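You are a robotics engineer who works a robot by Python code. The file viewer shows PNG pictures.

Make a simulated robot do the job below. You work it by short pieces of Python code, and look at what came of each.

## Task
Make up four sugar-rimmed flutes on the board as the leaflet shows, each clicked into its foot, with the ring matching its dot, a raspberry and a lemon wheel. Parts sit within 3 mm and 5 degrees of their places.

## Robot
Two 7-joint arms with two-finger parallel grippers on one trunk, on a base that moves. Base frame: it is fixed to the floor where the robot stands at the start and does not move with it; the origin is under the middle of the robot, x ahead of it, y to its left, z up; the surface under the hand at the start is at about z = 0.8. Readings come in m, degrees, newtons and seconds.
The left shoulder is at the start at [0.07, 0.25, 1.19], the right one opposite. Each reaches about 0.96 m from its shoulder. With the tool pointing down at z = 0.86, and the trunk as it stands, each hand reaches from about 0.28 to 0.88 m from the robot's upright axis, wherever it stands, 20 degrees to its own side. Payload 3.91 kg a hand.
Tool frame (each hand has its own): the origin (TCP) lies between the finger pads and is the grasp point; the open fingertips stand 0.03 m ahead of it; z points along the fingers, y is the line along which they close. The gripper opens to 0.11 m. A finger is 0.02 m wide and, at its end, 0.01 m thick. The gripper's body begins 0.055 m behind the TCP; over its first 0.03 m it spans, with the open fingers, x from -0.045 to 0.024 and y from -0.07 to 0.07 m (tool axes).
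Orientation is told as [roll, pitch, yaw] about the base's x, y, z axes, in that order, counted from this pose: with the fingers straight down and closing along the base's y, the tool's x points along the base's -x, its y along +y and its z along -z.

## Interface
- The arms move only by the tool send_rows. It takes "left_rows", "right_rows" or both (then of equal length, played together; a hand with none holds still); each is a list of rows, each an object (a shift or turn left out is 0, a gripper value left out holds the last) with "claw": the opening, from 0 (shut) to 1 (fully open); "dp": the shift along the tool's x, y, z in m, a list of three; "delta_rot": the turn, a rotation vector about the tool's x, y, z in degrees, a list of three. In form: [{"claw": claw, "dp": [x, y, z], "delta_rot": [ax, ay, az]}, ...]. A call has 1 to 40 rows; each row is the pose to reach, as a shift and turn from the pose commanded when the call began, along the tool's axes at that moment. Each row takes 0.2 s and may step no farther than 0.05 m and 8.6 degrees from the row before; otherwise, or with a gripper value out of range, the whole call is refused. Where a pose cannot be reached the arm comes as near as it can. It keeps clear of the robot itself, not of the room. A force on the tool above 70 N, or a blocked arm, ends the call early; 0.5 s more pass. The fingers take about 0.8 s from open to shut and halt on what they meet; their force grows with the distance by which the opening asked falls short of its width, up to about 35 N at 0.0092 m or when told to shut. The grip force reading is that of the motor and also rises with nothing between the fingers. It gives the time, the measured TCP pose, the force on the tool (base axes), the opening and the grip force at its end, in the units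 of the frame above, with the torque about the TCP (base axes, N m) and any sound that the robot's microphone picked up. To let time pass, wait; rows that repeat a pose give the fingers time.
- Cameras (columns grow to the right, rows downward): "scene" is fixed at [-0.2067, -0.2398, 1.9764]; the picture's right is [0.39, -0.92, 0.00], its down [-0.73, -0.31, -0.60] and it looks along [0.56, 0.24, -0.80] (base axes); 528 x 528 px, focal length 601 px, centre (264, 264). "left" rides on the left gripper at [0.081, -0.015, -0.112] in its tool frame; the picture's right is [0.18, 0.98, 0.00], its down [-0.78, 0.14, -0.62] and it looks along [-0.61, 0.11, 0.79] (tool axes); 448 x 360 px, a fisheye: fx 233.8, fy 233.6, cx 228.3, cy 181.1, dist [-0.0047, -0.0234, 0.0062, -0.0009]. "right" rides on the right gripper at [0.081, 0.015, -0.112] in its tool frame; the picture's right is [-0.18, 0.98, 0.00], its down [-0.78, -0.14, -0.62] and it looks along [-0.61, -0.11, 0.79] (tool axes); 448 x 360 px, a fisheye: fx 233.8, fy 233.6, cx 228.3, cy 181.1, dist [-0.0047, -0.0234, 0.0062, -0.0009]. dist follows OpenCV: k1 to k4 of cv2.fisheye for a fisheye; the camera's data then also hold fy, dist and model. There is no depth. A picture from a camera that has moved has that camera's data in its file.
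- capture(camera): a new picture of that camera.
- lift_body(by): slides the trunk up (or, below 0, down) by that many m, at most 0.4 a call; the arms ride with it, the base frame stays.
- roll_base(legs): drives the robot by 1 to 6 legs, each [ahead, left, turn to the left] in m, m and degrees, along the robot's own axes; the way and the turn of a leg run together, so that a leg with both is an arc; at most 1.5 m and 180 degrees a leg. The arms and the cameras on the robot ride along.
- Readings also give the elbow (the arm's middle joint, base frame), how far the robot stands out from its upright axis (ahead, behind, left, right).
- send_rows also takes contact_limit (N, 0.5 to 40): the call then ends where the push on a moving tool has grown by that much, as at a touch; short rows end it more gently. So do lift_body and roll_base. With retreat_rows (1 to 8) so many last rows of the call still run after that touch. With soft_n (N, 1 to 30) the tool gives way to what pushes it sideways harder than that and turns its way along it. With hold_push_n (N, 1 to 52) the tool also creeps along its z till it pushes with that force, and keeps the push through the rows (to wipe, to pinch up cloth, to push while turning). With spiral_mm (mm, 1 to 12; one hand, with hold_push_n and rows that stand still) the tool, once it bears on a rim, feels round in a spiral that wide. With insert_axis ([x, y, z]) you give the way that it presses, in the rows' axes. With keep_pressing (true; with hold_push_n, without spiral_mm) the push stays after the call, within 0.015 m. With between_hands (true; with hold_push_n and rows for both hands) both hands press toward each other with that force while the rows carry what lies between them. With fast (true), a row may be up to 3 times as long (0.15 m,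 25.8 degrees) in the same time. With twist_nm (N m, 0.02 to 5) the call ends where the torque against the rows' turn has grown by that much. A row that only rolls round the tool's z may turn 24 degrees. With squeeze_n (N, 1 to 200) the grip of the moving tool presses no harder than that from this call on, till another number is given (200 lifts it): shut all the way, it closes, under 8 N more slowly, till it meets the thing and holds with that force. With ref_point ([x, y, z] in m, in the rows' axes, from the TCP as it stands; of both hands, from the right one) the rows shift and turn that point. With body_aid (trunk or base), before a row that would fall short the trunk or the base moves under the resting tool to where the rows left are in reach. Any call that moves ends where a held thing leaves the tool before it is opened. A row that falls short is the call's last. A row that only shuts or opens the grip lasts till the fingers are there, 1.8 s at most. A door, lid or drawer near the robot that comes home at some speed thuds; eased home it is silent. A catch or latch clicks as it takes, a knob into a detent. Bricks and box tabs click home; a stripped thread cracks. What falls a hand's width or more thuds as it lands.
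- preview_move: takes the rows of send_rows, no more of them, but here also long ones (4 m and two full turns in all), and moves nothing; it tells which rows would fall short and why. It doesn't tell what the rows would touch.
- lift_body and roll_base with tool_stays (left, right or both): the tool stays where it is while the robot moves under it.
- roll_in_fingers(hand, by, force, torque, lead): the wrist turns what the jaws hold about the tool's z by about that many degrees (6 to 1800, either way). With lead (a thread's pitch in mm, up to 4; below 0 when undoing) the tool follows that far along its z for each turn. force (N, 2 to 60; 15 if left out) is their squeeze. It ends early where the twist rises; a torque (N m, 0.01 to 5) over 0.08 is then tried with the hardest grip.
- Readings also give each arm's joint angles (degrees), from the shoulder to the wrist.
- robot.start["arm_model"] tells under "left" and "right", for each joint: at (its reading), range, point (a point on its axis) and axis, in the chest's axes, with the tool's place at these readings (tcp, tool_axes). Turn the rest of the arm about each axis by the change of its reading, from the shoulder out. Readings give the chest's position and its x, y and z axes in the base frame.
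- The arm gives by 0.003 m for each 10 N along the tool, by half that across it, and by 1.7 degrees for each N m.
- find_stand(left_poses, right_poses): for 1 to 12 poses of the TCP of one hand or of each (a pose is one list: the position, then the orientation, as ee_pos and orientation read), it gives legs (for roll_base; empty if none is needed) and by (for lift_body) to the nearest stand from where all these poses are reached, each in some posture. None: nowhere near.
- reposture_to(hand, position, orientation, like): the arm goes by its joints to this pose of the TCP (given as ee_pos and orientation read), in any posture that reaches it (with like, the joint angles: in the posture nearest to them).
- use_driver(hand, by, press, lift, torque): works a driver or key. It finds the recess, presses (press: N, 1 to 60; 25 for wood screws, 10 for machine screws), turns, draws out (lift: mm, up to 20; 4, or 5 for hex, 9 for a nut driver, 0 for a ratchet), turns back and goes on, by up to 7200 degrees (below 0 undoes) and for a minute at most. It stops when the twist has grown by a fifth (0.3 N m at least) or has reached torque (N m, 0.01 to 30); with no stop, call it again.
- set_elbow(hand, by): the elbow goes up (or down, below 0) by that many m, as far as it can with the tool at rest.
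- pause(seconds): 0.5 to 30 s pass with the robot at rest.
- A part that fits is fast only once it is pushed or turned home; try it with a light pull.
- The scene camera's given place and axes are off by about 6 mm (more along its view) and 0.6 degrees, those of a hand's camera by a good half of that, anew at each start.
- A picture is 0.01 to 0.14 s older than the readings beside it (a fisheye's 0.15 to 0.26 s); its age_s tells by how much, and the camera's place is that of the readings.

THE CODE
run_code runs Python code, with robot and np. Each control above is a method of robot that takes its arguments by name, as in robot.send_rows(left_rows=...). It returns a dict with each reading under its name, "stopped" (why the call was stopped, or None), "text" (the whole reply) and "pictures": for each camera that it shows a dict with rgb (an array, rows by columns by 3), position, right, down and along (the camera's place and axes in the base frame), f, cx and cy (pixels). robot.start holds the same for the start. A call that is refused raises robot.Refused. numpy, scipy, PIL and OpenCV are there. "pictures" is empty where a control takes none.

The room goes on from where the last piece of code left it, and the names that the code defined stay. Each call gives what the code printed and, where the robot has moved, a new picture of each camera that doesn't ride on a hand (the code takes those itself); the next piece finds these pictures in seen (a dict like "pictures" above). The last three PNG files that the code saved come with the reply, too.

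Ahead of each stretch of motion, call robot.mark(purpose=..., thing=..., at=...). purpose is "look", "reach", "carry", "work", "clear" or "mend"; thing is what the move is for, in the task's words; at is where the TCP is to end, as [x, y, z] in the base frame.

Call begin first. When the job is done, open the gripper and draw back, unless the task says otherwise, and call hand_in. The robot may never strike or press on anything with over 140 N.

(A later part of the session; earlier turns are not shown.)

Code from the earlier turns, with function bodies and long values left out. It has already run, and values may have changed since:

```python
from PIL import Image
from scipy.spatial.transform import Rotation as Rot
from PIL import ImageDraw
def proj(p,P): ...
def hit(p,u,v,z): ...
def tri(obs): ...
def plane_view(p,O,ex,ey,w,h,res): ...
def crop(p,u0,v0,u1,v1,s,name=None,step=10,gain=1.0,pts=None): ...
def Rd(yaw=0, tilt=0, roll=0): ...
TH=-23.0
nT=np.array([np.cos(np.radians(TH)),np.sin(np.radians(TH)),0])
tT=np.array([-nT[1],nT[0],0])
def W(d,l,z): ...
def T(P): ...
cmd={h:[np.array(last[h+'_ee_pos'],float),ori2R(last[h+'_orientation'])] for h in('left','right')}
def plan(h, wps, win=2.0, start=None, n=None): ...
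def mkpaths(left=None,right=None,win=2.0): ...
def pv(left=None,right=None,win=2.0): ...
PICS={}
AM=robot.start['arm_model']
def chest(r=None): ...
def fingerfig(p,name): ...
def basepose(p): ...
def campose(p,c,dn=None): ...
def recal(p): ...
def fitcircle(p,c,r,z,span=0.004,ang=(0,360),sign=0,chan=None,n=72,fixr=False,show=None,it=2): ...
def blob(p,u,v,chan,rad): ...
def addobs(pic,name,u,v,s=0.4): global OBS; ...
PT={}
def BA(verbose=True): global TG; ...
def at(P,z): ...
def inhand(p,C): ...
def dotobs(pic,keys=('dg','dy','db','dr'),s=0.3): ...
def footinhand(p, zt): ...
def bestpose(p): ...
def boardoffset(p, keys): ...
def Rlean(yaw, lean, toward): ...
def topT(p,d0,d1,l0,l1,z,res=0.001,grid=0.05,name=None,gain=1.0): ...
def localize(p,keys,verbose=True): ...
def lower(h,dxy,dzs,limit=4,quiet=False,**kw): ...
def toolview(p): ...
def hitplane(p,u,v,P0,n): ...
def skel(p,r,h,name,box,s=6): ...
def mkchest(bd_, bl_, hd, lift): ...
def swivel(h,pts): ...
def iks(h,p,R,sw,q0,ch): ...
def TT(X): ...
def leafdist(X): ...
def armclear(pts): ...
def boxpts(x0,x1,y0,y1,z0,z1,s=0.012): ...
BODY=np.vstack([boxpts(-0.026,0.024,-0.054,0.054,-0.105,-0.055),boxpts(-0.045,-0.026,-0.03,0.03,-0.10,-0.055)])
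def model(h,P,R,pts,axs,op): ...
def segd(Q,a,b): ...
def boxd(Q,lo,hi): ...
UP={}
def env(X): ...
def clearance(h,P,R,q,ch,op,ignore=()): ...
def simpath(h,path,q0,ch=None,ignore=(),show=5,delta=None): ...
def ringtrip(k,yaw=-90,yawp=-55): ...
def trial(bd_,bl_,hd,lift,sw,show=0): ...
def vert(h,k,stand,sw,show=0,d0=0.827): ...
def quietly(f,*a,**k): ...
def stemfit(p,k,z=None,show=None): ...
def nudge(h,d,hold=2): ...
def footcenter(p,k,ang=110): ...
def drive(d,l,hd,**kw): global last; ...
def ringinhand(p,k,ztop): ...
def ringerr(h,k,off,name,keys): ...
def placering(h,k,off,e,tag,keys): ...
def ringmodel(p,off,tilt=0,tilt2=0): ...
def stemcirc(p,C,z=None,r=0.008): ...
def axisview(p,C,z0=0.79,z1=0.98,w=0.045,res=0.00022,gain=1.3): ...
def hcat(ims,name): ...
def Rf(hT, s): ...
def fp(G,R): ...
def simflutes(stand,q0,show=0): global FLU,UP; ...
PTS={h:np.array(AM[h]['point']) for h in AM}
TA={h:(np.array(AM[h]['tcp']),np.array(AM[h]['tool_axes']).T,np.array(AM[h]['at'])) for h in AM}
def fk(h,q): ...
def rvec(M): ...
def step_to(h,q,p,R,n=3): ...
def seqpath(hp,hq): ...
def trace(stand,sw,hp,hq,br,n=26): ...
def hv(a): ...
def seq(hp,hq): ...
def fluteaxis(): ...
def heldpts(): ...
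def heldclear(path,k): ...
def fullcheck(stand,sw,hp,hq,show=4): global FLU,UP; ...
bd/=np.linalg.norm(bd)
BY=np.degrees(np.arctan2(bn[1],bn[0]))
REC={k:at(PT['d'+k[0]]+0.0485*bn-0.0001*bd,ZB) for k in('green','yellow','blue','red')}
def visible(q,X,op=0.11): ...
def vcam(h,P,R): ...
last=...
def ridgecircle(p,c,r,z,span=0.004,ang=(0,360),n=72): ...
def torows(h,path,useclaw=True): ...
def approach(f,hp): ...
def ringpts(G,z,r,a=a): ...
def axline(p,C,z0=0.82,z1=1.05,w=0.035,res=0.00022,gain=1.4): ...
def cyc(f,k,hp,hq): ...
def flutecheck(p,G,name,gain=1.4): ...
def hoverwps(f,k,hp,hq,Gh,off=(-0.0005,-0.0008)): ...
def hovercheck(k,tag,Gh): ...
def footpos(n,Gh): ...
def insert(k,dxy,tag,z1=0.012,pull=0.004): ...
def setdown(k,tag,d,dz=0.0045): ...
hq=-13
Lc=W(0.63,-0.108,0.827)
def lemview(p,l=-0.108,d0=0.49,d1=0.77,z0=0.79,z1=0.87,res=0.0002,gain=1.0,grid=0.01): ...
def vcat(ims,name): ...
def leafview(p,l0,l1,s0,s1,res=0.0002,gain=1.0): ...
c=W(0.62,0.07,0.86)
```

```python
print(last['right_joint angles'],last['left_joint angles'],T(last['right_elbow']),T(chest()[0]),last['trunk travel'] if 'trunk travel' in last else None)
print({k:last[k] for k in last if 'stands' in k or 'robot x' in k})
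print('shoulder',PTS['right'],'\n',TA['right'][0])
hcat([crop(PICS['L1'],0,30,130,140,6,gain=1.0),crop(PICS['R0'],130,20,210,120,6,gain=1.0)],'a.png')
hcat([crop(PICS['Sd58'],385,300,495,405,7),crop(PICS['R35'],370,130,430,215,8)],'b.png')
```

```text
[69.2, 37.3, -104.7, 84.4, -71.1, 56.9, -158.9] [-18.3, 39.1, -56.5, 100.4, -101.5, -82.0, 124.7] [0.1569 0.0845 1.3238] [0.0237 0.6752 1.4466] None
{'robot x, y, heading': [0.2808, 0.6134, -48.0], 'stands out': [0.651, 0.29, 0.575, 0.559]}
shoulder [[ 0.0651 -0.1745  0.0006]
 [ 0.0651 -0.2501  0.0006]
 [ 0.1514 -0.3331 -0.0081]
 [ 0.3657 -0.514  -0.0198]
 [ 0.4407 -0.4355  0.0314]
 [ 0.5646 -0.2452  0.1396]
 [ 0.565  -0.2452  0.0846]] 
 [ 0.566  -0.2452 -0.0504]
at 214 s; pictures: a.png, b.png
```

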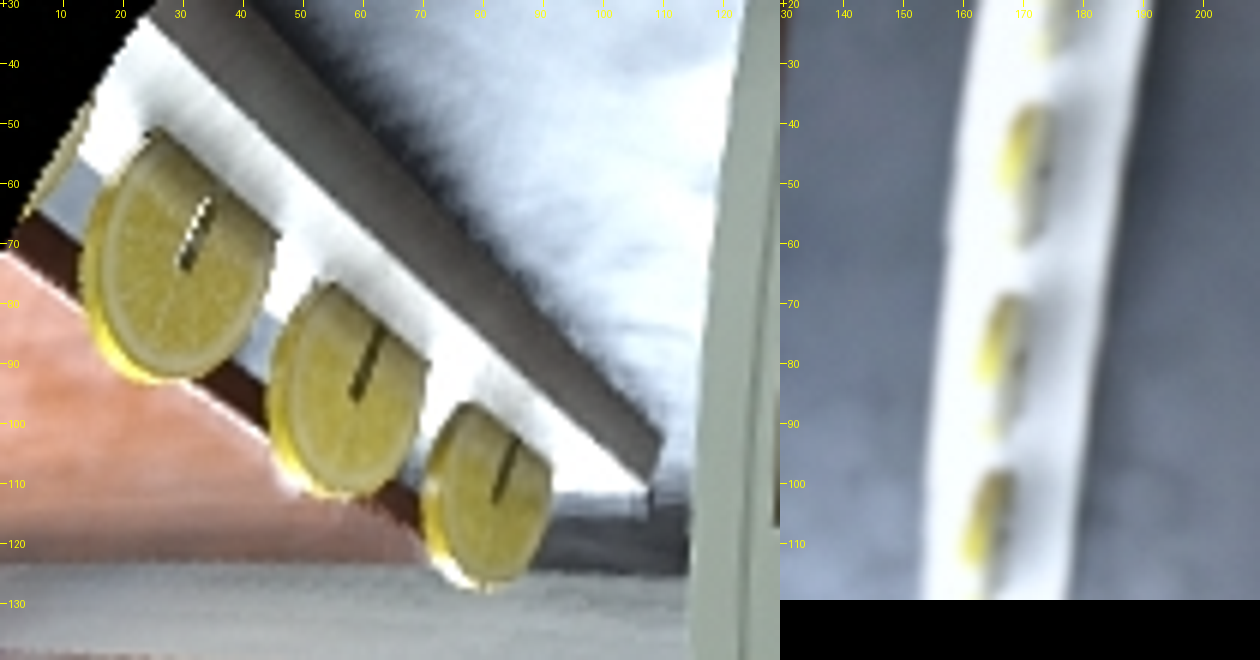

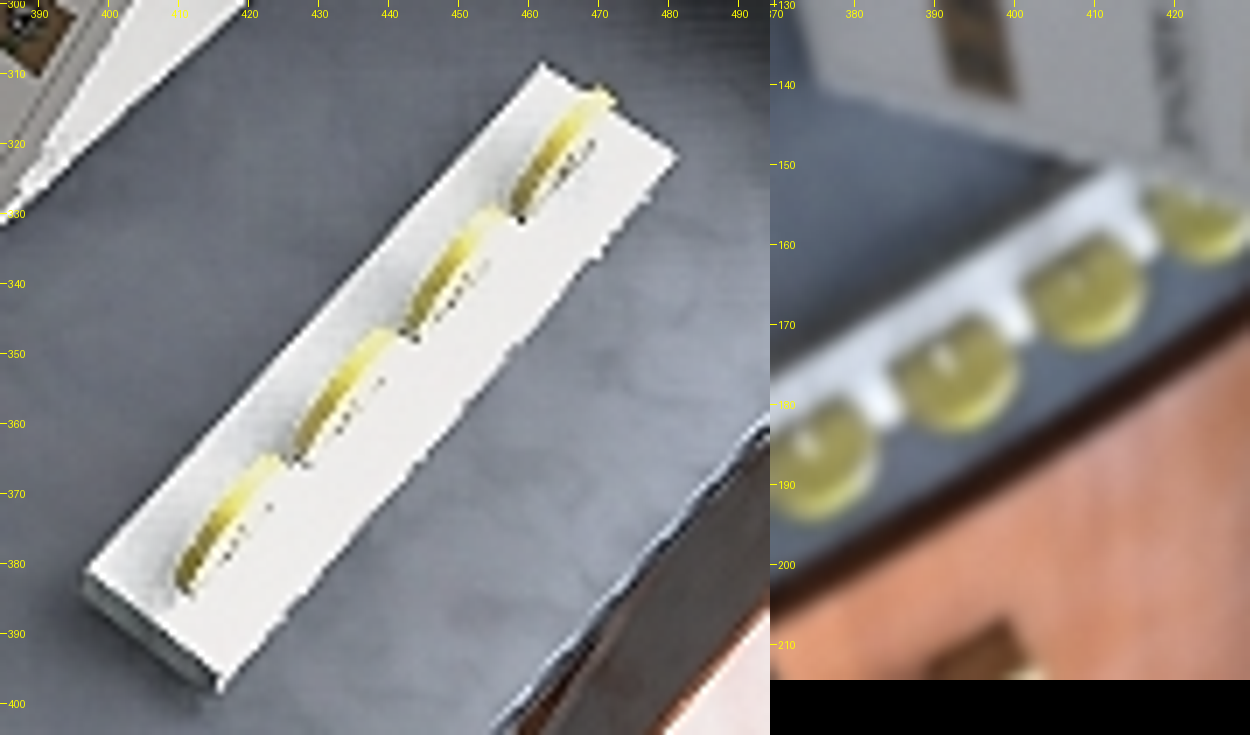

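```python
pS=PICS['Sd58']
cs=[T(hit(pS,u,v,0.815)) for u,v in((396.4,381.0),(416.0,396.3),(481.5,321.6),(461.8,308.3))]
print(np.round(cs,4));cs=np.array(cs)
e=(cs[3]-cs[0]+cs[2]-cs[1])/2;print('heading',np.degrees(np.arctan2(e[1],e[0])),'len',np.linalg.norm(e),'centre',cs.mean(0),'width',np.linalg.norm(cs[0]-cs[1]),np.linalg.norm(cs[3]-cs[2]))
p=PICS['L1']
print('far-left top corner',tri([(p,108.0,110.8),(pS,461.8,308.3)]),T(tri([(p,108.0,110.8),(pS,461.8,308.3)])[0]))
rh=np.degrees(np.arctan2(e[1],e[0]));rc=cs.mean(0)
nrm=hv(rh+90)
for u,v in((30.2,74.3),(58.7,96.2),(82.3,113.2)):
    print('slit end',T(hitplane(p,u,v,W(*rc)+0.003*nrm,nrm)))
for k in('b1','b2','b3','b4'): print(k,T(PT[k]))
topT(pS,0.36,0.58,-0.04,0.18,0.806,0.00025,0.02,'a.png')
```

```text
[[ 0.5015 -0.0864  0.815 ]
 [ 0.5032 -0.1364  0.815 ]
 [ 0.7553 -0.1287  0.815 ]
 [ 0.7533 -0.0771  0.815 ]]
heading 1.9364617903919201 len 0.25202532865586375 centre [ 0.6283 -0.1071  0.815 ] width 0.049978816732975266 0.05160127950670229
far-left top corner (array([ 0.662 , -0.3655,  0.8154]), [array([0.3, 0.4]), array([0. , 0.4])]) [ 0.7522 -0.0778  0.8154]
slit end [ 0.5989 -0.1051  0.8339]
slit end [ 0.6583 -0.1031  0.8339]
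slit end [ 0.7179 -0.1011  0.8333]
b1 [0.4513 0.1043 0.8119]
b2 [0.4877 0.0779 0.8119]
b3 [0.5057 0.0344 0.812 ]
b4 [0.4245 0.0531 0.8119]
at 214 s; pictures: a.png
```

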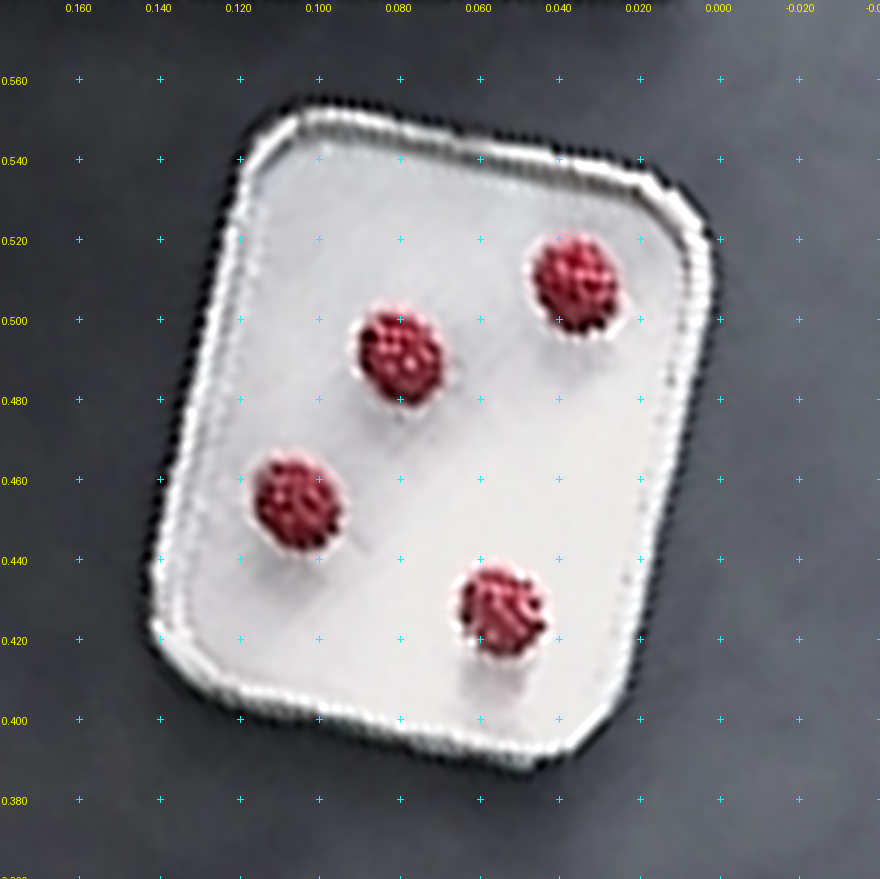

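```python
RH=1.94;RC=np.array([0.6283,-0.1071,0.8338])
LEM=[W(*RC)+s*hv(RH) for s in(-0.09,-0.03,0.03,0.09)]   # slit ends
ZR=1.009;YP=BY+90   # world yaw at the rim
KS=['green','yellow','blue','red']
def lempose(S,yaw,tau,up=0.005):
    R=Rd(yaw,tau);return dict(p=np.array(S)+[0,0,up]-0.03*R[:,2]+0.0*R[:,0],R=R)
def rimspot(k): return at(REC[k],ZR)-0.026*bd
def seq(tau,yb=20,yd=45):
    w=[]
    for b,k in zip(('b1','b2','b3','b4'),KS):
        B=PT[b];w+=[dict(p=at(B,0.95),R=Rd(TH+yb)),dict(p=at(B,0.836)),dict(p=at(B,0.93)),dict(p=W(0.44,0.33,1.06),R=Rd(TH+(yb+yd)/2)),dict(p=at(REC[k],1.06),R=Rd(TH+yd)),dict(p=at(REC[k],1.04)),dict(p=at(REC[k],1.07)),dict(p=W(0.44,0.33,1.07),R=Rd(TH+(yb+yd)/2))]
    for S,k in zip(LEM[::-1],KS[::-1]):
        a=lempose(S,TH+RH,tau);b=lempose(rimspot(k),YP,tau)
        w+=[dict(p=W(0.50,-0.03,1.02),R=Rd(TH+20,tau)),dict(a,p=a['p']+[0,0,0.06]),a,dict(a,p=a['p']+[0,0,0.06]),dict(p=W(0.50,-0.03,1.03),R=Rd(TH+20,tau)),dict(p=W(0.44,0.33,1.11),R=Rd(TH+70,tau)),dict(b,p=b['p']+[0,0,0.06]),b,dict(b,p=b['p']+[0,0,0.06]),dict(p=W(0.44,0.33,1.11),R=Rd(TH+70,tau))]
    return w
def quick(h,path,q0,ch):
    q=np.array(q0,float);rg=np.array(AM[h]['range']);mm=np.full(7,999.);qs=[]
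    for P_,R_,c in path:
        q=step_to(h,q,ch[1].T@(P_-ch[0]),ch[1].T@R_,n=2);qs.append(q)
    qs=np.array(qs);return qs
c0=chest();pr=c0[1].T@(cmd['right'][0]-c0[0]);Rr=c0[1].T@cmd['right'][1]
import time;t0=time.time()
for tau in(0,15):
  for st in((0.02,0.40,0,0.2),(0.08,0.42,0,0.25),(0.10,0.45,10,0.25),(0.05,0.38,20,0.2),(0.12,0.42,20,0.25),(0.12,0.50,0,0.25),(0.15,0.50,-10,0.25),(0.12,0.55,-10,0.2)):
    ch=mkchest(*st);s0=[ch[0]+ch[1]@pr,ch[1]@Rr]
    path=plan('right',seq(tau),1.0,start=s0)
    qs=quick('right',path,last['right_joint angles'],ch)
    print(tau,st,len(path),'min',np.round(qs.min(0)),'max',np.round(qs.max(0)))
print(time.time()-t0)
```

```text
0 (0.02, 0.4, 0, 0.2) 307 min [  69.  -40. -129.   34. -122.   43. -190.] max [ 100.   70. -102.  125.  -73.   80. -115.]
0 (0.08, 0.42, 0, 0.25) 309 min [  64.  -35. -141.   42. -133.   33. -183.] max [ 101.   76. -104.  132.  -72.   80. -107.]
0 (0.1, 0.45, 10, 0.25) 311 min [  58.  -21. -243.   55. -146.   31. -193.] max [ 213.  158. -104.  142.  -62.  119.  -96.]
0 (0.05, 0.38, 20, 0.2) 311 min [  64.  -19. -221.   66. -145.   23. -174.] max [ 171.  121. -104.  144.  -63.   86.  -94.]
0 (0.12, 0.42, 20, 0.25) 313 min [  27.  -17. -230.   69. -171.  -17. -180.] max [157. 126. -80. 149. -58. 101. -79.]
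0 (0.12, 0.5, 0, 0.25) 310 min [  62.  -24. -160.   42. -134.   27. -192.] max [ 121.   88. -104.  141.  -66.   83. -103.]
0 (0.15, 0.5, -10, 0.25) 309 min [  63.  -33. -137.   37. -131.   36. -193.] max [  99.   75. -105.  138.  -73.   86. -107.]
0 (0.12, 0.55, -10, 0.2) 309 min [  66.  -26. -131.   21. -120.   42. -205.] max [ 104.   78. -102.  138.  -69.   84. -110.]
15 (0.02, 0.4, 0, 0.2) 305 min [  70.  -40. -137.   44. -122.   26. -187.] max [ 105.   77. -102.  130.  -75.   80. -115.]
15 (0.08, 0.42, 0, 0.25) 307 min [  64.  -35. -156.   58. -133.   17. -176.] max [ 113.   83. -104.  136.  -75.   80. -107.]
15 (0.1, 0.45, 10, 0.25) 309 min [  58.  -21. -255.   66. -146.    7. -192.] max [ 224.  179. -104.  146.  -71.  109.  -96.]
15 (0.05, 0.38, 20, 0.2) 309 min [  64.  -19. -236.   66. -149.   12. -170.] max [ 172.  126. -104.  147.  -74.   76.  -94.]
15 (0.12, 0.42, 20, 0.25) 311 min [  53.  -17. -251.   77. -171.   -3. -436.] max [934. 551.  19. 308. 372. 351. -79.]
15 (0.12, 0.5, 0, 0.25) 309 min [  62.  -24. -231.   56. -137.   11. -211.] max [ 202.  157. -104.  144.  -68.  110. -103.]
15 (0.15, 0.5, -10, 0.25) 307 min [  63.  -33. -146.   53. -131.   14. -187.] max [ 106.   82. -105.  142.  -74.   86. -107.]
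15 (0.12, 0.55, -10, 0.2) 307 min [  67.  -26. -137.   44. -120.   24. -199.] max [ 107.   85. -102.  141.  -70.   84. -110.]
6.537736892700195
at 214 s; pictures: none, as the robot has not moved
```

```python
print('swivel now',swivel('right',fk('right',last['right_joint angles'])[2]))
def keyposes(tau,yp=0):
    return {'b4':dict(p=at(PT['b4'],0.836),R=Rd(TH+20+yp)),'lem1':lempose(LEM[0],TH+RH+yp,tau),'lem4':lempose(LEM[3],TH+RH+yp,tau),'mid':dict(p=W(0.44,0.3,1.11),R=Rd(TH+60+yp,tau)),
      'green':lempose(rimspot('green')+[0,0,0.03],YP+yp,tau),'red':lempose(rimspot('red')+[0,0,0.03],YP+yp,tau)}
for st in((0.02,0.45,0,0.15),(0.05,0.42,10,0.15),(0.02,0.42,20,0.2),(0.10,0.50,0,0.2)):
    ch=mkchest(*st);print(st)
    for n,w in keyposes(10).items():
        s='  %-6s'%n
        for sw in(20,40,60,80):
            q,e,mar,pts,axs=iks('right',w['p'],w['R'],sw,[40,20,-70,90,-50,60,-130],ch);s+=' | %d:%s'%(sw,np.round(q).astype(int)) + ('' if e<0.002 else 'X')
        print(s)
```

```text
swivel now 100.49590421654531
(0.02, 0.45, 0, 0.15)
  b4     | 20:[  -7   14   11  109 -164  104 -206] | 40:[  -8   30   -1  109 -150   98 -190] | 60:[  -6   45  -15  109 -139   88 -177] | 80:[   5   59  -36  109 -130   76 -165]
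  lem1   | 20:[   9   23   22   86 -158   95 -204] | 40:[   5   36    9   86 -143   88 -191] | 60:[   5   49   -6   86 -130   78 -181] | 80:[  11   62  -26   86 -119   67 -173]
  lem4   | 20:[  39   26    2   46 -158   80 -201] | 40:[  41   34  -17   46 -141   76 -194] | 60:[  45   40  -38   46 -125   70 -188] | 80:[  53   45  -62   46 -108   63 -185]
  mid    | 20:[  25   13  -21  133 -138  137 -189] | 40:[  34   28  -34  133 -121  123 -173] | 60:[  49   41  -52  133 -111  106 -164] | 80:[  71   49  -77  133 -104   88 -158]
  green  | 20:[  32    1  -38  114 -142  128 -218] | 40:[  43   12  -51  114 -125  115 -204] | 60:[  58   21  -67  114 -112  100 -196] | 80:[  74   24  -86  114 -102   84 -191]
  red    | 20:[  41  -29  -56   77 -152  112 -206] | 40:[  52  -24  -67   77 -133  104 -195] | 60:[  65  -20  -79   77 -117   93 -187] | 80:[  77  -19  -90   77 -102   81 -183]
(0.05, 0.42, 10, 0.15)
  b4     | 20:[ -19    7   24  118 -166  104 -208] | 40:[ -24   22   15  118 -154   97 -191] | 60:[ -27   39    5  118 -144   88 -176] | 80:[ -27   55   -7  118 -136   77 -163]
  lem1   | 20:[  -4   19   39   99 -158   98 -206] | 40:[ -13   31   29   99 -144   91 -192] | 60:[ -21   44   20   99 -133   80 -180] | 80:[ -27   58   12   99 -123   68 -170]
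  lem4   | 20:[  20   29   20   69 -159   89 -199] | 40:[  17   40    5   69 -143   83 -189] | 60:[  18   50  -13   69 -128   75 -181] | 80:[  26   60  -36   69 -114   65 -174]
  mid    | 20:[  19   16  -17  144 -136  141 -179] | 40:[  26   33  -28  144 -120  126 -162] | 60:[  41   47  -45  144 -112  108 -152] | 80:[  66   57  -74  144 -106   90 -146]
  green  | 20:[  27    5  -36  123 -142  130 -209] | 40:[  39   18  -49  123 -125  117 -194] | 60:[  54   27  -65  123 -113  101 -185] | 80:[  73   31  -85  123 -105   84 -179]
  red    | 20:[  40  -25  -54   83 -152  114 -198] | 40:[  52  -18  -66   83 -134  105 -186] | 60:[  64  -14  -78   83 -118   94 -178] | 80:[  77  -13  -90   83 -104   81 -173]
(0.02, 0.42, 20, 0.2)
  b4     | 20:[ -20    1   37  111 -167   96 -214] | 40:[ -28   15   26  111 -156   91 -198] | 60:[ -34   29   16  111 -146   82 -183] | 80:[ -38   45    6  111 -139   72 -169]
  lem1   | 20:[  -7   17   52   91 -159   91 -211] | 40:[ -18   26   41   91 -146   84 -197] | 60:[ -28   37   32   91 -134   75 -186] | 80:[ -36   50   23   91 -124   63 -176]
  lem4   | 20:[  14   32   33   61 -159   82 -203] | 40:[   9   41   18   61 -143   77 -194] | 60:[   6   50    2   61 -129   69 -186] | 80:[   8   60  -17   61 -114   60 -180]
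  mid    | 20:[   4   19   -2  144 -145  133 -190] | 40:[   6   37  -12  144 -130  120 -172] | 60:[  14   54  -26  144 -121  104 -160] | 80:[  39   68  -56  144 -116   86 -151]
  green  | 20:[  18   13  -25  124 -146  125 -214] | 40:[  28   27  -39  124 -130  113 -199] | 60:[  43   38  -58  124 -119   98 -188] | 80:[  64   44  -83  124 -111   81 -180]
  red    | 20:[  37  -14  -49   87 -154  110 -198] | 40:[  48   -6  -62   87 -136  102 -186] | 60:[  61   -2  -76   87 -121   91 -177] | 80:[  74    0  -91   87 -107   78 -171]
(0.1, 0.5, 0, 0.2)
  b4     | 20:[ -16    8   24  108 -167   96 -221] | 40:[ -21   22   13  108 -155   91 -205] | 60:[ -23   38    2  108 -145   82 -190] | 80:[ -21   53  -12  108 -137   72 -177]
  lem1   | 20:[   1   21   34   85 -158   90 -215] | 40:[  -5   33   21   85 -144   83 -203] | 60:[ -10   45    9   85 -132   74 -192] | 80:[ -10   58   -6   85 -121   63 -183]
  lem4   | 20:[  28   28   12   53 -158   79 -208] | 40:[  27   36   -5   53 -142   75 -200] | 60:[  30   45  -25   53 -126   68 -193] | 80:[  38   51  -49   53 -111   60 -188]
  mid    | 20:[   7   18  -14  145 -143  134 -197] | 40:[  13   35  -25  145 -128  120 -180] | 60:[  27   50  -42  145 -120  103 -168] | 80:[  54   60  -73  145 -115   86 -159]
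  green  | 20:[  19    9  -39  127 -145  126 -219] | 40:[  31   21  -53  127 -130  113 -203] | 60:[  48   30  -70  127 -119   98 -192] | 80:[  68   32  -91  127 -111   81 -184]
  red    | 20:[  30  -20  -65   95 -153  114 -199] | 40:[  44  -15  -75   95 -136  105 -186] | 60:[  58  -13  -86   95 -121   93 -176] | 80:[  73  -14  -97   95 -108   79 -170]
at 214 s; pictures: none, as the robot has not moved
```

```python
def seq(tau,yb=79,yd=140):
    w=[]
    for b,k in zip(('b1','b2','b3','b4'),KS[::-1]):
        B=PT[b];w+=[dict(p=at(B,0.95),R=Rd(TH+yb)),dict(p=at(B,0.836)),dict(p=at(B,0.93)),dict(p=W(0.50,0.33,1.06),R=Rd(TH+(yb+yd)/2)),dict(p=at(REC[k],1.07),R=Rd(TH+yd)),dict(p=at(REC[k],1.04)),dict(p=at(REC[k],1.07)),dict(p=W(0.50,0.33,1.07),R=Rd(TH+(yb+yd)/2+(25 if b=='b4' else 0)))]
    for S,k in zip(LEM,KS[::-1]):
        a=lempose(S,TH+RH+180,tau);b=lempose(rimspot(k),YP+180,tau)
        w+=[dict(p=W(0.53,-0.03,1.02),R=Rd(TH+195,tau)),dict(a,p=a['p']+[0,0,0.06]),a,dict(a,p=a['p']+[0,0,0.06]),dict(p=W(0.53,-0.03,1.03),R=Rd(TH+195,tau)),dict(p=W(0.52,0.33,1.11),R=Rd(TH+245,tau)),dict(b,p=b['p']+[0,0,0.05]),b,dict(b,p=b['p']+[0,0,0.05]),dict(p=W(0.52,0.33,1.11),R=Rd(TH+245,tau))]
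    return w
b0=(0.0188,0.6744,-25,0.257)
def staydrive(h,q,pose,s0,s1,n=20):
    qs=[]
    for t in np.linspace(0,1,n):
        ch=mkchest(*(np.array(s0)*(1-t)+np.array(s1)*t));q=step_to(h,q,ch[1].T@(pose[0]-ch[0]),ch[1].T@pose[1]);qs.append(q)
    return np.array(qs)
res=[]
for tau in(-10,):
  path=plan('right',seq(tau),1.0)
  for st in[(d,l,hd,lf) for d in(-0.06,0.0) for l in(0.38,0.46) for hd in(0,12,24) for lf in(0.257,0.2)]:
    q1=staydrive('right',last['right_joint angles'],cmd['right'],b0,st)
    qs=np.vstack([q1,quick('right',path,q1[-1],mkchest(*st))]);rg=np.array(AM['right']['range']);m=np.minimum(qs.min(0)-rg[:,0],rg[:,1]-qs.max(0))
    print(tau,st,'margin',np.round(m))
```

```text
-10 (-0.06, 0.38, 0, 0.257) margin [  58.  -33.  -18.  -33.   56.   38. -230.]
-10 (-0.06, 0.38, 0, 0.2) margin [  63.  -58.    6.  -98.   56.   18. -282.]
-10 (-0.06, 0.38, 12, 0.257) margin [  56.   -9.  -15.   14.   47.   42. -208.]
-10 (-0.06, 0.38, 12, 0.2) margin [  53.   -7.   -4.   28.   48.   38. -201.]
-10 (-0.06, 0.38, 24, 0.257) margin [ -54.  -27.  -87.   26.   26.   11. -207.]
-10 (-0.06, 0.38, 24, 0.2) margin [ -52.    2.  -82.   21.   41.   12. -207.]
-10 (-0.06, 0.46, 0, 0.257) margin [  74.  -43.   18.  -91.   58.   24. -310.]
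-10 (-0.06, 0.46, 0, 0.2) margin [-1517.  -761.  -436.   -49.  -639.  -601.  -671.]
-10 (-0.06, 0.46, 12, 0.257) margin [  54.    8.  -13.  -12.   53.   42. -227.]
-10 (-0.06, 0.46, 12, 0.2) margin [  58.  -14.  -12. -103.   53.   -3. -294.]
-10 (-0.06, 0.46, 24, 0.257) margin [ -86.   21. -158.    6. -129.   41. -225.]
-10 (-0.06, 0.46, 24, 0.2) margin [ -37.   22.  -83.    8.   47.   36. -212.]
-10 (0.0, 0.38, 0, 0.257) margin [  58.  -27.  -16.   18.   44.   41. -205.]
-10 (0.0, 0.38, 0, 0.2) margin [  59.  -23.    0.   27.   45.   38. -202.]
-10 (0.0, 0.38, 12, 0.257) margin [  46.   -7.  -63.   24.   33.   44. -193.]
-10 (0.0, 0.38, 12, 0.2) margin [  31.   -5.  -32.   19.   36.   40. -191.]
-10 (0.0, 0.38, 24, 0.257) margin [  17.   10.  -68.   17.   18.   45. -196.]
-10 (0.0, 0.38, 24, 0.2) margin [  15.  -37.  -89.   12.   26.   39. -180.]
-10 (0.0, 0.46, 0, 0.257) margin [  63.  -37.   -3. -102.   49.   16. -306.]
-10 (0.0, 0.46, 0, 0.2) margin [  59.   -6.    5.   25.   50.   39. -206.]
-10 (0.0, 0.46, 12, 0.257) margin [  36.    7.  -35.   24.   41.   43. -212.]
-10 (0.0, 0.46, 12, 0.2) margin [ -51.   -1.  -87.   19.   41.   11. -209.]
-10 (0.0, 0.46, 24, 0.257) margin [ -17.    8.  -76.   16.   25.   41. -219.]
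-10 (0.0, 0.46, 24, 0.2) margin [-322. -424. -476. -309. -540. -738. -205.]
at 214 s; pictures: none, as the robot has not moved
```

```python
def seq(tau,yb=-101,yd=-60):
    w=[]
    for b,k in zip(('b1','b2','b3','b4'),KS[::-1]):
        B=PT[b];w+=[dict(p=at(B,0.95),R=Rd(TH+yb)),dict(p=at(B,0.836)),dict(p=at(B,0.93)),dict(p=W(0.50,0.33,1.06),R=Rd(TH+(yb+yd)/2)),dict(p=at(REC[k],1.07),R=Rd(TH+yd)),dict(p=at(REC[k],1.04)),dict(p=at(REC[k],1.07)),dict(p=W(0.50,0.33,1.07),R=Rd(TH+(yb+yd)/2-(25 if b=='b4' else 0)))]
    for S,k in zip(LEM,KS[::-1]):
        a=lempose(S,TH+RH-180,tau);b=lempose(rimspot(k),YP-180,tau)
        w+=[dict(p=W(0.53,-0.03,1.02),R=Rd(TH-165,tau)),dict(a,p=a['p']+[0,0,0.06]),a,dict(a,p=a['p']+[0,0,0.06]),dict(p=W(0.53,-0.03,1.03),R=Rd(TH-165,tau)),dict(p=W(0.52,0.33,1.11),R=Rd(TH-115,tau)),dict(b,p=b['p']+[0,0,0.05]),b,dict(b,p=b['p']+[0,0,0.05]),dict(p=W(0.52,0.33,1.11),R=Rd(TH-115,tau))]
    return w
rg=np.array(AM['right']['range'])
for tau in(-10,):
  path=plan('right',seq(tau),1.0)
  for st in[(d,l,hd,lf) for d in(-0.03,0.03) for l in(0.38,0.44) for hd in(0,10,20) for lf in(0.257,0.18)]:
    q1=staydrive('right',last['right_joint angles'],cmd['right'],b0,st)
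    qs=quick('right',path,q1[-1],mkchest(*st));m=np.minimum(qs.min(0)-rg[:,0],rg[:,1]-qs.max(0));m1=np.minimum(q1.min(0)-rg[:,0],rg[:,1]-q1.max(0))
    print(tau,st,'margin',np.round(m),'drive',round(m1.min()),m1.argmin()+1,'swivel %.0f %.0f'%(swivel('right',fk('right',qs[0])[2]),swivel('right',fk('right',qs[-1])[2])))
```

```text
-10 (-0.03, 0.38, 0, 0.257) margin [ 87. -47.  31. -96.  46.  37.  57.] drive 13 7 swivel 101 -96
-10 (-0.03, 0.38, 0, 0.18) margin [ 78. -25.  30.  19.  48.  33.  73.] drive 13 7 swivel 100 100
-10 (-0.03, 0.38, 10, 0.257) margin [ 92. -10.  35.  30.  40.  35.  76.] drive 13 7 swivel 104 93
-10 (-0.03, 0.38, 10, 0.18) margin [81. -7. 32. 23. 43. 33. 79.] drive 13 7 swivel 102 97
-10 (-0.03, 0.38, 20, 0.257) margin [97.  6. 35. 24. 35. 33. 83.] drive 13 7 swivel 108 92
-10 (-0.03, 0.38, 20, 0.18) margin [80.  8. 29. 17. 39. 32. 84.] drive 13 7 swivel 105 97
-10 (-0.03, 0.44, 0, 0.257) margin [ 86. -44.  32. -96.  50.  37.  48.] drive 13 7 swivel 103 -98
-10 (-0.03, 0.44, 0, 0.18) margin [76. -9. 29. 17. 52. 35. 64.] drive 13 7 swivel 102 102
-10 (-0.03, 0.44, 10, 0.257) margin [-168. -205. -620.  -94. -457. -396. -251.] drive 13 7 swivel 108 -172
-10 (-0.03, 0.44, 10, 0.18) margin [75.  4. 29. 23. 48. 34. 68.] drive 13 7 swivel 104 101
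-10 (-0.03, 0.44, 20, 0.257) margin [80. 16. 23. 23. 41. 35. 70.] drive 13 7 swivel 114 105
-10 (-0.03, 0.44, 20, 0.18) margin [65. 17. 15. 18. 44. 33. 70.] drive 13 7 swivel 108 105
-10 (0.03, 0.38, 0, 0.257) margin [ 99. -22.  35.  28.  35.  31.  81.] drive 13 7 swivel 98 83
-10 (0.03, 0.38, 0, 0.18) margin [ 88. -20.  36.  20.  39.  30.  84.] drive 13 7 swivel 98 89
-10 (0.03, 0.38, 10, 0.257) margin [103.  -7.  36.  21.  30.  29.  89.] drive 13 7 swivel 101 80
-10 (0.03, 0.38, 10, 0.18) margin [91. -6. 36. 14. 34. 29. 90.] drive 13 7 swivel 100 87
-10 (0.03, 0.38, 20, 0.257) margin [102.   6.  38.  15.  23.  27.  96.] drive 13 7 swivel 106 80
-10 (0.03, 0.38, 20, 0.18) margin [91.  7. 31.  8. 27. 28. 96.] drive 13 7 swivel 104 89
-10 (0.03, 0.44, 0, 0.257) margin [96. -9. 34. 27. 40. 32. 71.] drive 13 7 swivel 103 89
-10 (0.03, 0.44, 0, 0.18) margin [84. -8. 33. 21. 43. 31. 74.] drive 13 7 swivel 101 93
-10 (0.03, 0.44, 10, 0.257) margin [100.   4.  34.  20.  35.  30.  77.] drive 13 7 swivel 107 88
-10 (0.03, 0.44, 10, 0.18) margin [84.  4. 30. 14. 38. 30. 78.] drive 13 7 swivel 104 94
-10 (0.03, 0.44, 20, 0.257) margin [102.  15.  35.  14.  26.  29.  85.] drive 13 7 swivel 114 93
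-10 (0.03, 0.44, 20, 0.18) margin [72. 16. 17.  9. 32. 31. 82.] drive 13 4 swivel 110 100
at 214 s; pictures: none, as the robot has not moved
```

```python
ST=(0.0,0.44,22,0.257);chN=mkchest(*ST);c0=chest()
def topre(P_,R_): return c0[0]+c0[1]@chN[1].T@(P_-chN[0]), c0[1]@chN[1].T@R_
spots=np.array([rimspot(k)+[0,0,dz]+s*0.025*bd for k in KS for dz,s in((0,0),(0.045,0),(-0.025,0),(0,1),(0,-1))])
for dd,ll,zz,hh,pitch in((0.30,0.59,1.03,12,9),(0.30,0.60,1.02,15,9),(0.30,0.60,1.04,15,0),(0.31,0.61,1.0,15,9)):
    Ro=Rd(TH+hh,90+pitch,0);Po=W(dd,ll,zz);q=vcam('left',Po,Ro);ok,uv=visible(q,spots)
    Pp,Rp_=topre(Po,Ro)
    wl=[dict(p=cmd['left'][0]-0.06*hv(hq),v=0.025),dict(p=W(0.325,0.74,0.99),R=Rf(-22,1)),dict(p=Pp,R=Rp_)]
    P=mkpaths(left=wl)
    print((dd,ll,zz,hh,pitch),'camT',np.round(T(q['position']),3),'vis',ok.all(),np.round(uv[::5]).tolist(),'pre',np.round(T(Pp),3))
    simpath('left',P['left'][3:],last['left_joint angles'],show=5);r=pv(left=wl)
```

```text
(0.3, 0.59, 1.03, 12, 9) camT [0.206 0.555 0.934] vis True [[93.0, 50.0], [176.0, 51.0], [268.0, 65.0], [343.0, 86.0]] pre [0.334 0.56  1.03 ]
left rows 8 margin (30, 'j6', 0) end q [ -10.   24.  -66.  107. -105.  -61.  106.] swivel 2  clear: ['finger-up_red 0.014@1', 'finger-up_blue 0.030@4', 'finger-up_yellow 0.036@7', 'cam-table 0.068@0', 'body-up_red 0.089@3']
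rows 11 every row is in reach
(0.3, 0.6, 1.02, 15, 9) camT [0.208 0.56  0.924] vis True [[77.0, 62.0], [159.0, 60.0], [250.0, 69.0], [327.0, 87.0]] pre [0.342 0.566 1.02 ]
left rows 8 margin (30, 'j6', 0) end q [ -10.   24.  -65.  105. -105.  -63.  106.] swivel 2  clear: ['finger-up_red 0.014@1', 'finger-up_blue 0.025@4', 'finger-up_yellow 0.031@7', 'cam-table 0.066@0', 'body-up_blue 0.087@5']
rows 11 every row is in reach
(0.3, 0.6, 1.04, 15, 0) camT [0.194 0.557 0.961] vis True [[79.0, 61.0], [160.0, 61.0], [249.0, 72.0], [325.0, 90.0]] pre [0.342 0.566 1.04 ]
left rows 8 margin (30, 'j6', 0) end q [-12.  24. -63. 114. -93. -59.  94.] swivel -1  clear: ['finger-up_red 0.014@1', 'finger-up_blue 0.026@4', 'finger-up_yellow 0.032@7', 'cam-table 0.067@0', 'body-up_red 0.089@3']
rows 11 every row is in reach
(0.31, 0.61, 1.0, 15, 9) camT [0.218 0.57  0.904] vis True [[69.0, 81.0], [149.0, 80.0], [240.0, 88.0], [319.0, 103.0]] pre [0.356 0.566 1.   ]
left rows 8 margin (30, 'j6', 0) end q [  -8.   23.  -65.  101. -105.  -63.  110.] swivel 5  clear: ['finger-up_red 0.014@1', 'finger-up_yellow 0.017@7', 'finger-up_blue 0.017@4', 'cam-table 0.066@0', 'body-up_blue 0.074@6']
rows 11 every row is in reach
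at 214 s; pictures: scene
```

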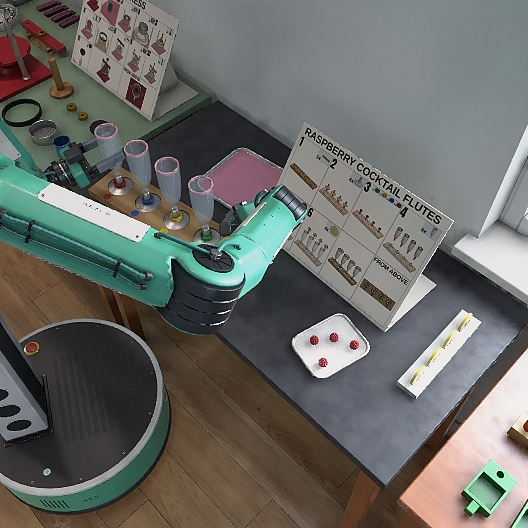

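```python
Ro=Rd(TH+13,99,0);Po=W(0.28,0.595,1.02);Pp,Rp_=topre(Po,Ro)
q=vcam('left',Po,Ro);ok,uv=visible(q,spots);print(ok.all(),np.round(uv[::5]).tolist(),T(Pp))
wl=[dict(p=cmd['left'][0]-0.065*hv(hq),v=0.022),dict(p=W(0.31,0.75,0.985),R=Rf(-20,1)),dict(p=Pp,R=Rp_)]
YB=TH-101
wr=[dict(p=W(0.44,0.24,0.985),R=Rlean(TH-45,15,TH+100)),dict(p=at(PT['b1'],0.935),R=Rd(YB),c=0.03),dict(t=1.0)]
P=mkpaths(left=wl,right=wr)
ql,_,_=simpath('left',P['left'][3:],last['left_joint angles'],show=5)
qr,_,_=simpath('right',P['right'],last['right_joint angles'],show=5)
r=pv(left=wl,right=wr)
# ride along the arc
bx,by,bh=last['robot x, y, heading'];dth=(TH+ST[2])-bh
v=Rot.from_euler('z',-(bh+dth/2),degrees=True).apply(W(ST[0],ST[1],0)-[bx,by,0])/np.sinc(np.radians(dth)/2/np.pi);print('leg',v,dth)
pos=np.array([bx,by,0.]);N=40;pl=c0[1].T@(Pp-c0[0]);Rl=c0[1].T@Rp_;q=qr
for i in range(N+1):
    hd=bh+dth*i/N;Tt=T(pos);ch=mkchest(Tt[0],Tt[1],hd-TH,0.257)
    q=step_to('right',q,ch[1].T@(wr[1]['p']-ch[0]),ch[1].T@wr[1]['R'])
    if i%5==0:
        cl=clearance('left',ch[0]+ch[1]@pl,ch[1]@Rl,ql,ch,0.075);cr=clearance('right',wr[1]['p'],wr[1]['R'],q,ch,0.03)
        print(i,np.round(Tt[:2],3),'L',np.round(T(ch[0]+ch[1]@pl),3),[(k,round(x,3)) for k,x in sorted(cl.items(),key=lambda x:x[1])[:1]],'R',np.round(q),[(k,round(x,3)) for k,x in sorted(cr.items(),key=lambda x:x[1])[:1]])
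    pos=pos+Rot.from_euler('z',hd+dth/N/2,degrees=True).apply(v/N)
s0=[wr[1]['p'],wr[1]['R']];path=plan('right',seq(-10),1.0,start=s0);qs=quick('right',path,q,chN);print(np.round(np.minimum(qs.min(0)-rg[:,0],rg[:,1]-qs.max(0))))
simpath('right',path[::2],q,ch=chN,show=10)
```

```text
True [[92.0, 54.0], [169.0, 54.0], [254.0, 65.0], [327.0, 83.0]] [0.3244 0.5778 1.0198]
left rows 13 margin (29, 'j6', 2) end q [ -11.   25.  -67.  106. -107.  -63.  108.] swivel -1  clear: ['finger-up_red 0.011@0', 'finger-up_blue 0.040@8', 'cam-table 0.041@0', 'finger-up_yellow 0.048@12', 'cam-board 0.065@0']
right rows 16 margin (15, 'j7', 0) end q [  76.   38. -119.   70.  -88.   51.  -70.] swivel 117  clear: ['finger-up_green 0.075@0', 'finger-table 0.105@14', 'body-up_green 0.124@0', 'finger-leaf 0.149@10', 'finger-stem_green 0.158@0']
rows 16 every row is in reach
leg [-0.013  -0.2415  0.    ] 47.0
0 [0.019 0.674] L [0.323 0.575 1.02 ] [(('finger', 'up_yellow'), np.float64(0.049))] R [  75.   38. -119.   70.  -88.   51.  -70.] [(('finger', 'table'), np.float64(0.105))]
5 [0.006 0.647] L [0.319 0.58  1.02 ] [(('finger', 'up_yellow'), np.float64(0.058))] R [  76.   44. -120.   76.  -91.   49.  -62.] [(('finger', 'table'), np.float64(0.105))]
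10 [-0.004  0.618] L [0.314 0.583 1.02 ] [(('finger', 'up_yellow'), np.float64(0.068))] R [  77.   49. -122.   82.  -94.   48.  -55.] [(('finger', 'table'), np.float64(0.105))]
15 [-0.011  0.589] L [0.309 0.587 1.02 ] [(('finger', 'up_blue'), np.float64(0.074))] R [  77.   55. -124.   88.  -98.   46.  -48.] [(('finger', 'table'), np.float64(0.105))]
20 [-0.015  0.559] L [0.304 0.59  1.02 ] [(('finger', 'up_blue'), np.float64(0.078))] R [  77.   61. -125.   94. -103.   45.  -40.] [(('finger', 'table'), np.float64(0.105))]
25 [-0.016  0.529] L [0.298 0.592 1.02 ] [(('finger', 'up_blue'), np.float64(0.084))] R [  77.   67. -127.   99. -108.   44.  -33.] [(('finger', 'table'), np.float64(0.105))]
30 [-0.014  0.499] L [0.292 0.594 1.02 ] [(('finger', 'up_blue'), np.float64(0.092))] R [  76.   72. -128.  105. -113.   43.  -25.] [(('finger', 'table'), np.float64(0.105))]
35 [-0.008  0.469] L [0.286 0.595 1.02 ] [(('finger', 'up_blue'), np.float64(0.102))] R [  74.   78. -129.  109. -119.   42.  -17.] [(('finger', 'table'), np.float64(0.105))]
40 [-0.    0.44] L [0.28  0.595 1.02 ] [(('finger', 'up_yellow'), np.float64(0.105))] R [  71.   82. -130.  114. -126.   41.   -8.] [(('finger', 'table'), np.float64(0.105))]
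[-401. -550. -231. -216.  -38. -177. -238.]
right rows 152 margin (-1264, 'j2', 138) end q [  191. -1249.   199.   486.  -727. -1208.   475.] swivel -15  clear: ['finger-table 0.018@55', 'finger-leaf 0.022@139', 'finger-up_green 0.023@7', 'finger-up_red 0.026@11', 'finger-up_yellow 0.026@47', 'finger-up_blue 0.027@9', 'body-leaf 0.044@139', 'wrist-leaf 0.066@138', 'flange-leaf 0.074@138', 'cam-leaf 0.078@136']
at 214 s; pictures: scene
```

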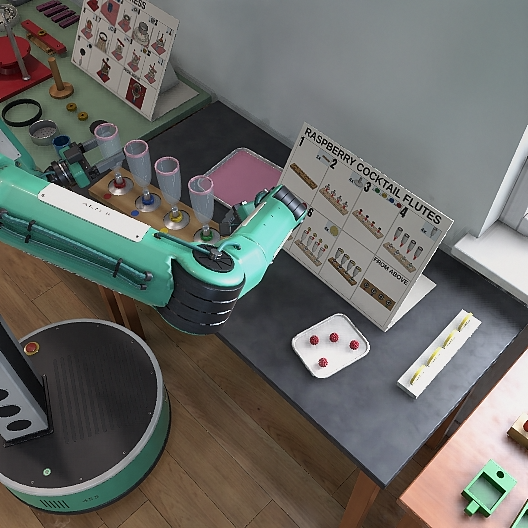

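```python
qs=quick('right',path,q,chN)
for i in range(0,len(qs),9): print(i,np.round(T(path[i][0]),2),np.round(qs[i]),'%.0f'%swivel('right',fk('right',qs[i])[2]))
for sw in(60,75,90,105):
    q0_,e,mar,pts,axs=iks('right',s0[0],s0[1],sw,[10,50,-40,110,-130,70,-20],chN)
    qs=quick('right',path,q0_,chN);print(sw,np.round(q0_),'elbow',np.round(T(pts[3]),3),np.round(np.minimum(qs.min(0)-rg[:,0],rg[:,1]-qs.max(0))),'end %.0f'%swivel('right',fk('right',qs[-1])[2]))
```

```text
0 [0.45 0.1  0.94] [  72.   83. -130.  114. -125.   41.   -8.] 131
9 [0.49 0.27 1.03] [  83.   67. -125.  123. -117.   59.   -8.] 112
18 [0.44 0.65 1.07] [  82.   12. -110.   97. -100.   70.   -4.] 100
27 [0.46 0.58 1.07] [  84.   22. -112.  106. -103.   68.   -1.] 102
36 [0.49 0.2  1.01] [  83.   76. -127.  120. -117.   55.  -13.] 116
45 [0.49 0.12 0.95] [  80.   80. -133.  112. -119.   43.  -15.] 127
54 [0.47 0.49 1.06] [  87.   34. -118.  115. -106.   65.   -2.] 106
63 [0.46 0.55 1.07] [  86.   26. -116.  110. -103.   66.   -2.] 105
72 [0.5  0.17 1.  ] [  87.   79. -131.  118. -115.   52.  -19.] 119
81 [0.5  0.07 0.95] [  84.   83. -138.  107. -112.   40.  -25.] 130
90 [0.48 0.44 1.06] [  90.   40. -123.  118. -107.   62.   -4.] 110
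99 [0.49 0.39 1.07] [  92.   48. -125.  121. -108.   61.   -5.] 111
108 [0.42 0.05 0.93] [  82.   88. -144.  113. -127.   36.  -13.] 138
117 [0.47 0.24 1.02] [  96.   67. -143.  124. -119.   51.   -5.] 122
126 [0.48 0.44 1.07] [  96.   37. -130.  119. -105.   56.   -1.] 116
135 [0.52 0.12 1.04] [ 101.   91. -139.  120. -115.   53.   19.] 113
144 [ 0.53 -0.11  0.92] [ 118.   89. -180.   87.  -87.   19.   17.] 145
153 [0.52 0.23 1.09] [ 552. -538. -328.  246.  181.  241.  120.] -9
162 [0.46 0.61 1.1 ] [ 558. -515. -372.  264.  167.  247.  127.] -21
171 [0.46 0.6  1.1 ] [ 557. -516. -371.  262.  167.  247.  127.] -20
180 [0.52 0.21 1.08] [ 552. -539. -326.  247.  182.  242.  121.] -8
189 [ 0.59 -0.11  0.92] [ 556. -561. -295.  295.  181.  276.  133.] -7
198 [0.53 0.11 1.06] [ 551. -545. -312.  252.  184.  246.  122.] -6
207 [0.48 0.49 1.1 ] [ 555. -523. -362.  252.  171.  242.  121.] -17
216 [0.47 0.52 1.1 ] [ 555. -521. -366.  255.  170.  243.  122.] -18
225 [0.53 0.14 1.06] [ 551. -543. -316.  250.  183.  245.  121.] -7
234 [ 0.65 -0.11  0.88] [ 563. -566. -299.  312.  179.  286.  136.] -10
243 [0.53 0.11 1.06] [ 551. -544. -313.  252.  183.  246.  121.] -6
252 [0.47 0.5  1.1 ] [ 555. -524. -364.  253.  173.  241.  115.] -16
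261 [0.52 0.32 1.11] [ 555. -533. -341.  246.  177.  238.  119.] -12
270 [ 0.55 -0.04  1.01] [ 553. -555. -299.  272.  183.  258.  127.] -6
279 [ 0.64 -0.08  0.97] [ 562. -562. -301.  293.  179.  270.  133.] -10
288 [0.52 0.22 1.09] [ 553. -538. -327.  246.  180.  241.  119.] -10
297 [0.47 0.45 1.09] [ 552. -529. -361.  250.  179.  240.  106.] -11
60 [ -30.   36.   14.  114. -142.   87.  -54.] elbow [ 0.112 -0.041  1.158] [ 26.   8.  97.  17.   4.  -6. 107.] end 48
75 [ -33.   48.    7.  114. -136.   79.  -44.] elbow [ 0.149 -0.091  1.211] [-381.    7. -280.   -4.   11.   -2.  115.] end 112
90 [ -34.   60.   -1.  114. -131.   69.  -35.] elbow [ 0.197 -0.124  1.268] [-21. -13.  87.  17.  16.   0. 122.] end 112
105 [ -31.   72.  -13.  114. -127.   59.  -26.] elbow [ 0.253 -0.137  1.325] [-39. -25.  76.  17.  19.   2. 125.] end 101
at 214 s; pictures: none, as the robot has not moved
```

```python
def seq(tau,yb=-101,yd=-60,tb=0):
    w=[]
    for b,k in zip(('b1','b2','b3','b4'),KS[::-1]):
        B=PT[b];w+=[dict(p=at(B,0.93),R=Rd(TH+yb)),dict(p=at(B,0.836)),dict(p=at(B,0.93)),dict(p=W(0.50,0.36,1.06),R=Rd(TH+(yb+yd)/2)),dict(p=at(REC[k],1.07),R=Rd(TH+yd)),dict(p=at(REC[k],1.04)),dict(p=at(REC[k],1.07)),dict(p=W(0.50,0.36,1.07),R=Rd(TH+(yb+yd)/2-(25 if b=='b4' else 0)))]
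    for S,k in zip(LEM,KS[::-1]):
        a=lempose(S,TH+RH-180,tau);b=lempose(rimspot(k),YP-180,tau)
        w+=[dict(p=W(0.53,-0.03,1.0),R=Rd(TH-165,tau)),dict(a,p=a['p']+[0,0,0.06]),a,dict(a,p=a['p']+[0,0,0.06]),dict(p=W(0.53,-0.03,1.0),R=Rd(TH-165,tau)),dict(p=W(0.52,0.33,1.10),R=Rd(TH-115,tau)),dict(b,p=b['p']+[0,0,0.05]),b,dict(b,p=b['p']+[0,0,0.05]),dict(p=W(0.52,0.33,1.10),R=Rd(TH-115,tau))]
    return w
def toswivel(h,q,pose,ch,sw):
    s=swivel(h,fk(h,q)[2])
    for t in np.linspace(s,sw,int(abs(sw-s)/4)+2): q=iks(h,pose[0],pose[1],t,q,ch)[0]
    return q
path=plan('right',seq(-10),1.0,start=s0)
out=[]
for sw in(70,85,100,117):
    qa=toswivel('right',qr,s0,c0,sw)
    for st in[(d,l,hd,0.257) for d in(-0.03,0.02) for l in(0.38,0.42,0.46) for hd in(8,14,20)]:
        q1=staydrive('right',qa,s0,b0,st,12);qs=np.vstack([q1,quick('right',path,q1[-1],mkchest(*st))]);m=np.minimum(qs.min(0)-rg[:,0],rg[:,1]-qs.max(0))
        out.append((round(m.min()),sw,st,np.round(m).astype(int).tolist(),round(qs[:,1].max()),round(abs(np.diff(qs,axis=0)).max())))
for o in sorted(out,reverse=True)[:14]: print(o)
```

```text
(19, 100, (-0.03, 0.46, 20, 0.257), [96, 19, 38, 21, 43, 32, 101], 93, 16)
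(19, 85, (-0.03, 0.46, 20, 0.257), [63, 19, 65, 21, 38, 20, 99], 94, 16)
(16, 100, (0.02, 0.46, 20, 0.257), [102, 18, 36, 16, 31, 30, 101], 98, 12)
(16, 85, (0.02, 0.46, 20, 0.257), [44, 18, 63, 16, 33, 16, 99], 104, 18)
(13, 100, (-0.03, 0.42, 20, 0.257), [99, 13, 40, 25, 39, 32, 101], 92, 14)
(13, 85, (-0.03, 0.42, 20, 0.257), [66, 13, 65, 25, 38, 21, 99], 92, 14)
(12, 100, (0.02, 0.42, 20, 0.257), [101, 12, 38, 17, 28, 30, 101], 96, 11)
(12, 85, (0.02, 0.42, 20, 0.257), [49, 12, 64, 17, 29, 16, 99], 100, 12)
(11, 100, (0.02, 0.46, 14, 0.257), [102, 11, 39, 20, 36, 30, 101], 91, 13)
(11, 85, (0.02, 0.46, 14, 0.257), [66, 11, 63, 20, 35, 18, 99], 91, 13)
(8, 70, (0.02, 0.46, 14, 0.257), [20, 10, 73, 20, 25, 8, 94], 95, 34)
(6, 100, (0.02, 0.38, 20, 0.257), [101, 6, 39, 17, 25, 30, 101], 93, 11)
(6, 100, (-0.03, 0.38, 20, 0.257), [99, 6, 41, 25, 35, 33, 101], 89, 13)
(5, 100, (0.02, 0.42, 14, 0.257), [101, 5, 40, 21, 32, 30, 101], 89, 12)
at 214 s; pictures: none, as the robot has not moved
```

```python
for st in((-0.02,0.46,20,0.257),(0.0,0.45,20,0.257),(0.02,0.46,20,0.257)):
  for nm,pre_ in(('stay',None),('move',[dict(p=W(0.45,0.2,0.97),R=Rd(TH-11))]),('move2',[dict(p=at(PT['b1'],0.935),R=Rd(TH-20))])):
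    q=np.array(last['right_joint angles']);s=cmd['right']
    if pre_: pp=plan('right',pre_,1.0);q=quick('right',pp,q,c0)[-1];s=[pp[-1][0],pp[-1][1]]
    q1=staydrive('right',q,s,b0,st,12);pa=plan('right',seq(-10),1.0,start=s);q2=quick('right',pa,q1[-1],mkchest(*st));qs=np.vstack([q1,q2]);m=np.minimum(qs.min(0)-rg[:,0],rg[:,1]-qs.max(0))
    print(st,nm,np.round(m).astype(int).tolist(),'j2max',round(qs[:,1].max()),'step',round(abs(np.diff(qs,axis=0)).max()),'sw',[round(swivel('right',fk('right',x)[2])) for x in(q,q1[-1],q2[14],q2[-1])])
for sw in(117,100,95,90):
    qa=toswivel('right',qr,s0,c0,sw);print(sw,np.round(qa),'elbow z',(c0[0]+c0[1]@fk('right',qa)[2][3])[2])
```

```text
(-0.02, 0.46, 20, 0.257) stay [83, 19, 24, 22, 40, 34, 13] j2max 95 step 15 sw [100, 115, 133, 104]
(-0.02, 0.46, 20, 0.257) move [-40, 6, -80, 22, 36, 18, 30] j2max 141 step 23 sw [111, 119, 135, 63]
(-0.02, 0.46, 20, 0.257) move2 [-40, 6, -80, 22, 36, 18, 21] j2max 141 step 24 sw [113, 129, 129, 63]
(0.0, 0.45, 20, 0.257) stay [95, 17, 33, 19, 34, 32, 13] j2max 96 step 13 sw [100, 115, 133, 98]
(0.0, 0.45, 20, 0.257) move [55, 17, -9, 19, 34, 38, 30] j2max 103 step 16 sw [111, 119, 135, 122]
(0.0, 0.45, 20, 0.257) move2 [56, 17, -8, 19, 34, 38, 21] j2max 103 step 16 sw [113, 129, 130, 121]
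(0.02, 0.46, 20, 0.257) stay [98, 18, 32, 16, 31, 31, 13] j2max 98 step 12 sw [100, 116, 136, 97]
(0.02, 0.46, 20, 0.257) move [22, 18, -66, 16, 29, 38, 30] j2max 106 step 28 sw [111, 121, 138, 132]
(0.02, 0.46, 20, 0.257) move2 [21, 17, -66, 16, 29, 38, 21] j2max 106 step 28 sw [113, 132, 133, 131]
117 [  76.   38. -119.   70.  -88.   51.  -70.] elbow z 1.3575848766971954
100 [  64.   40.  -98.   70. -101.   61.  -71.] elbow z 1.3081135040418712
95 [  61.   41.  -91.   70. -105.   64.  -72.] elbow z 1.2928494052910713
90 [  57.   41.  -85.   70. -108.   67.  -73.] elbow z 1.277467511212915
at 214 s; pictures: none, as the robot has not moved
```

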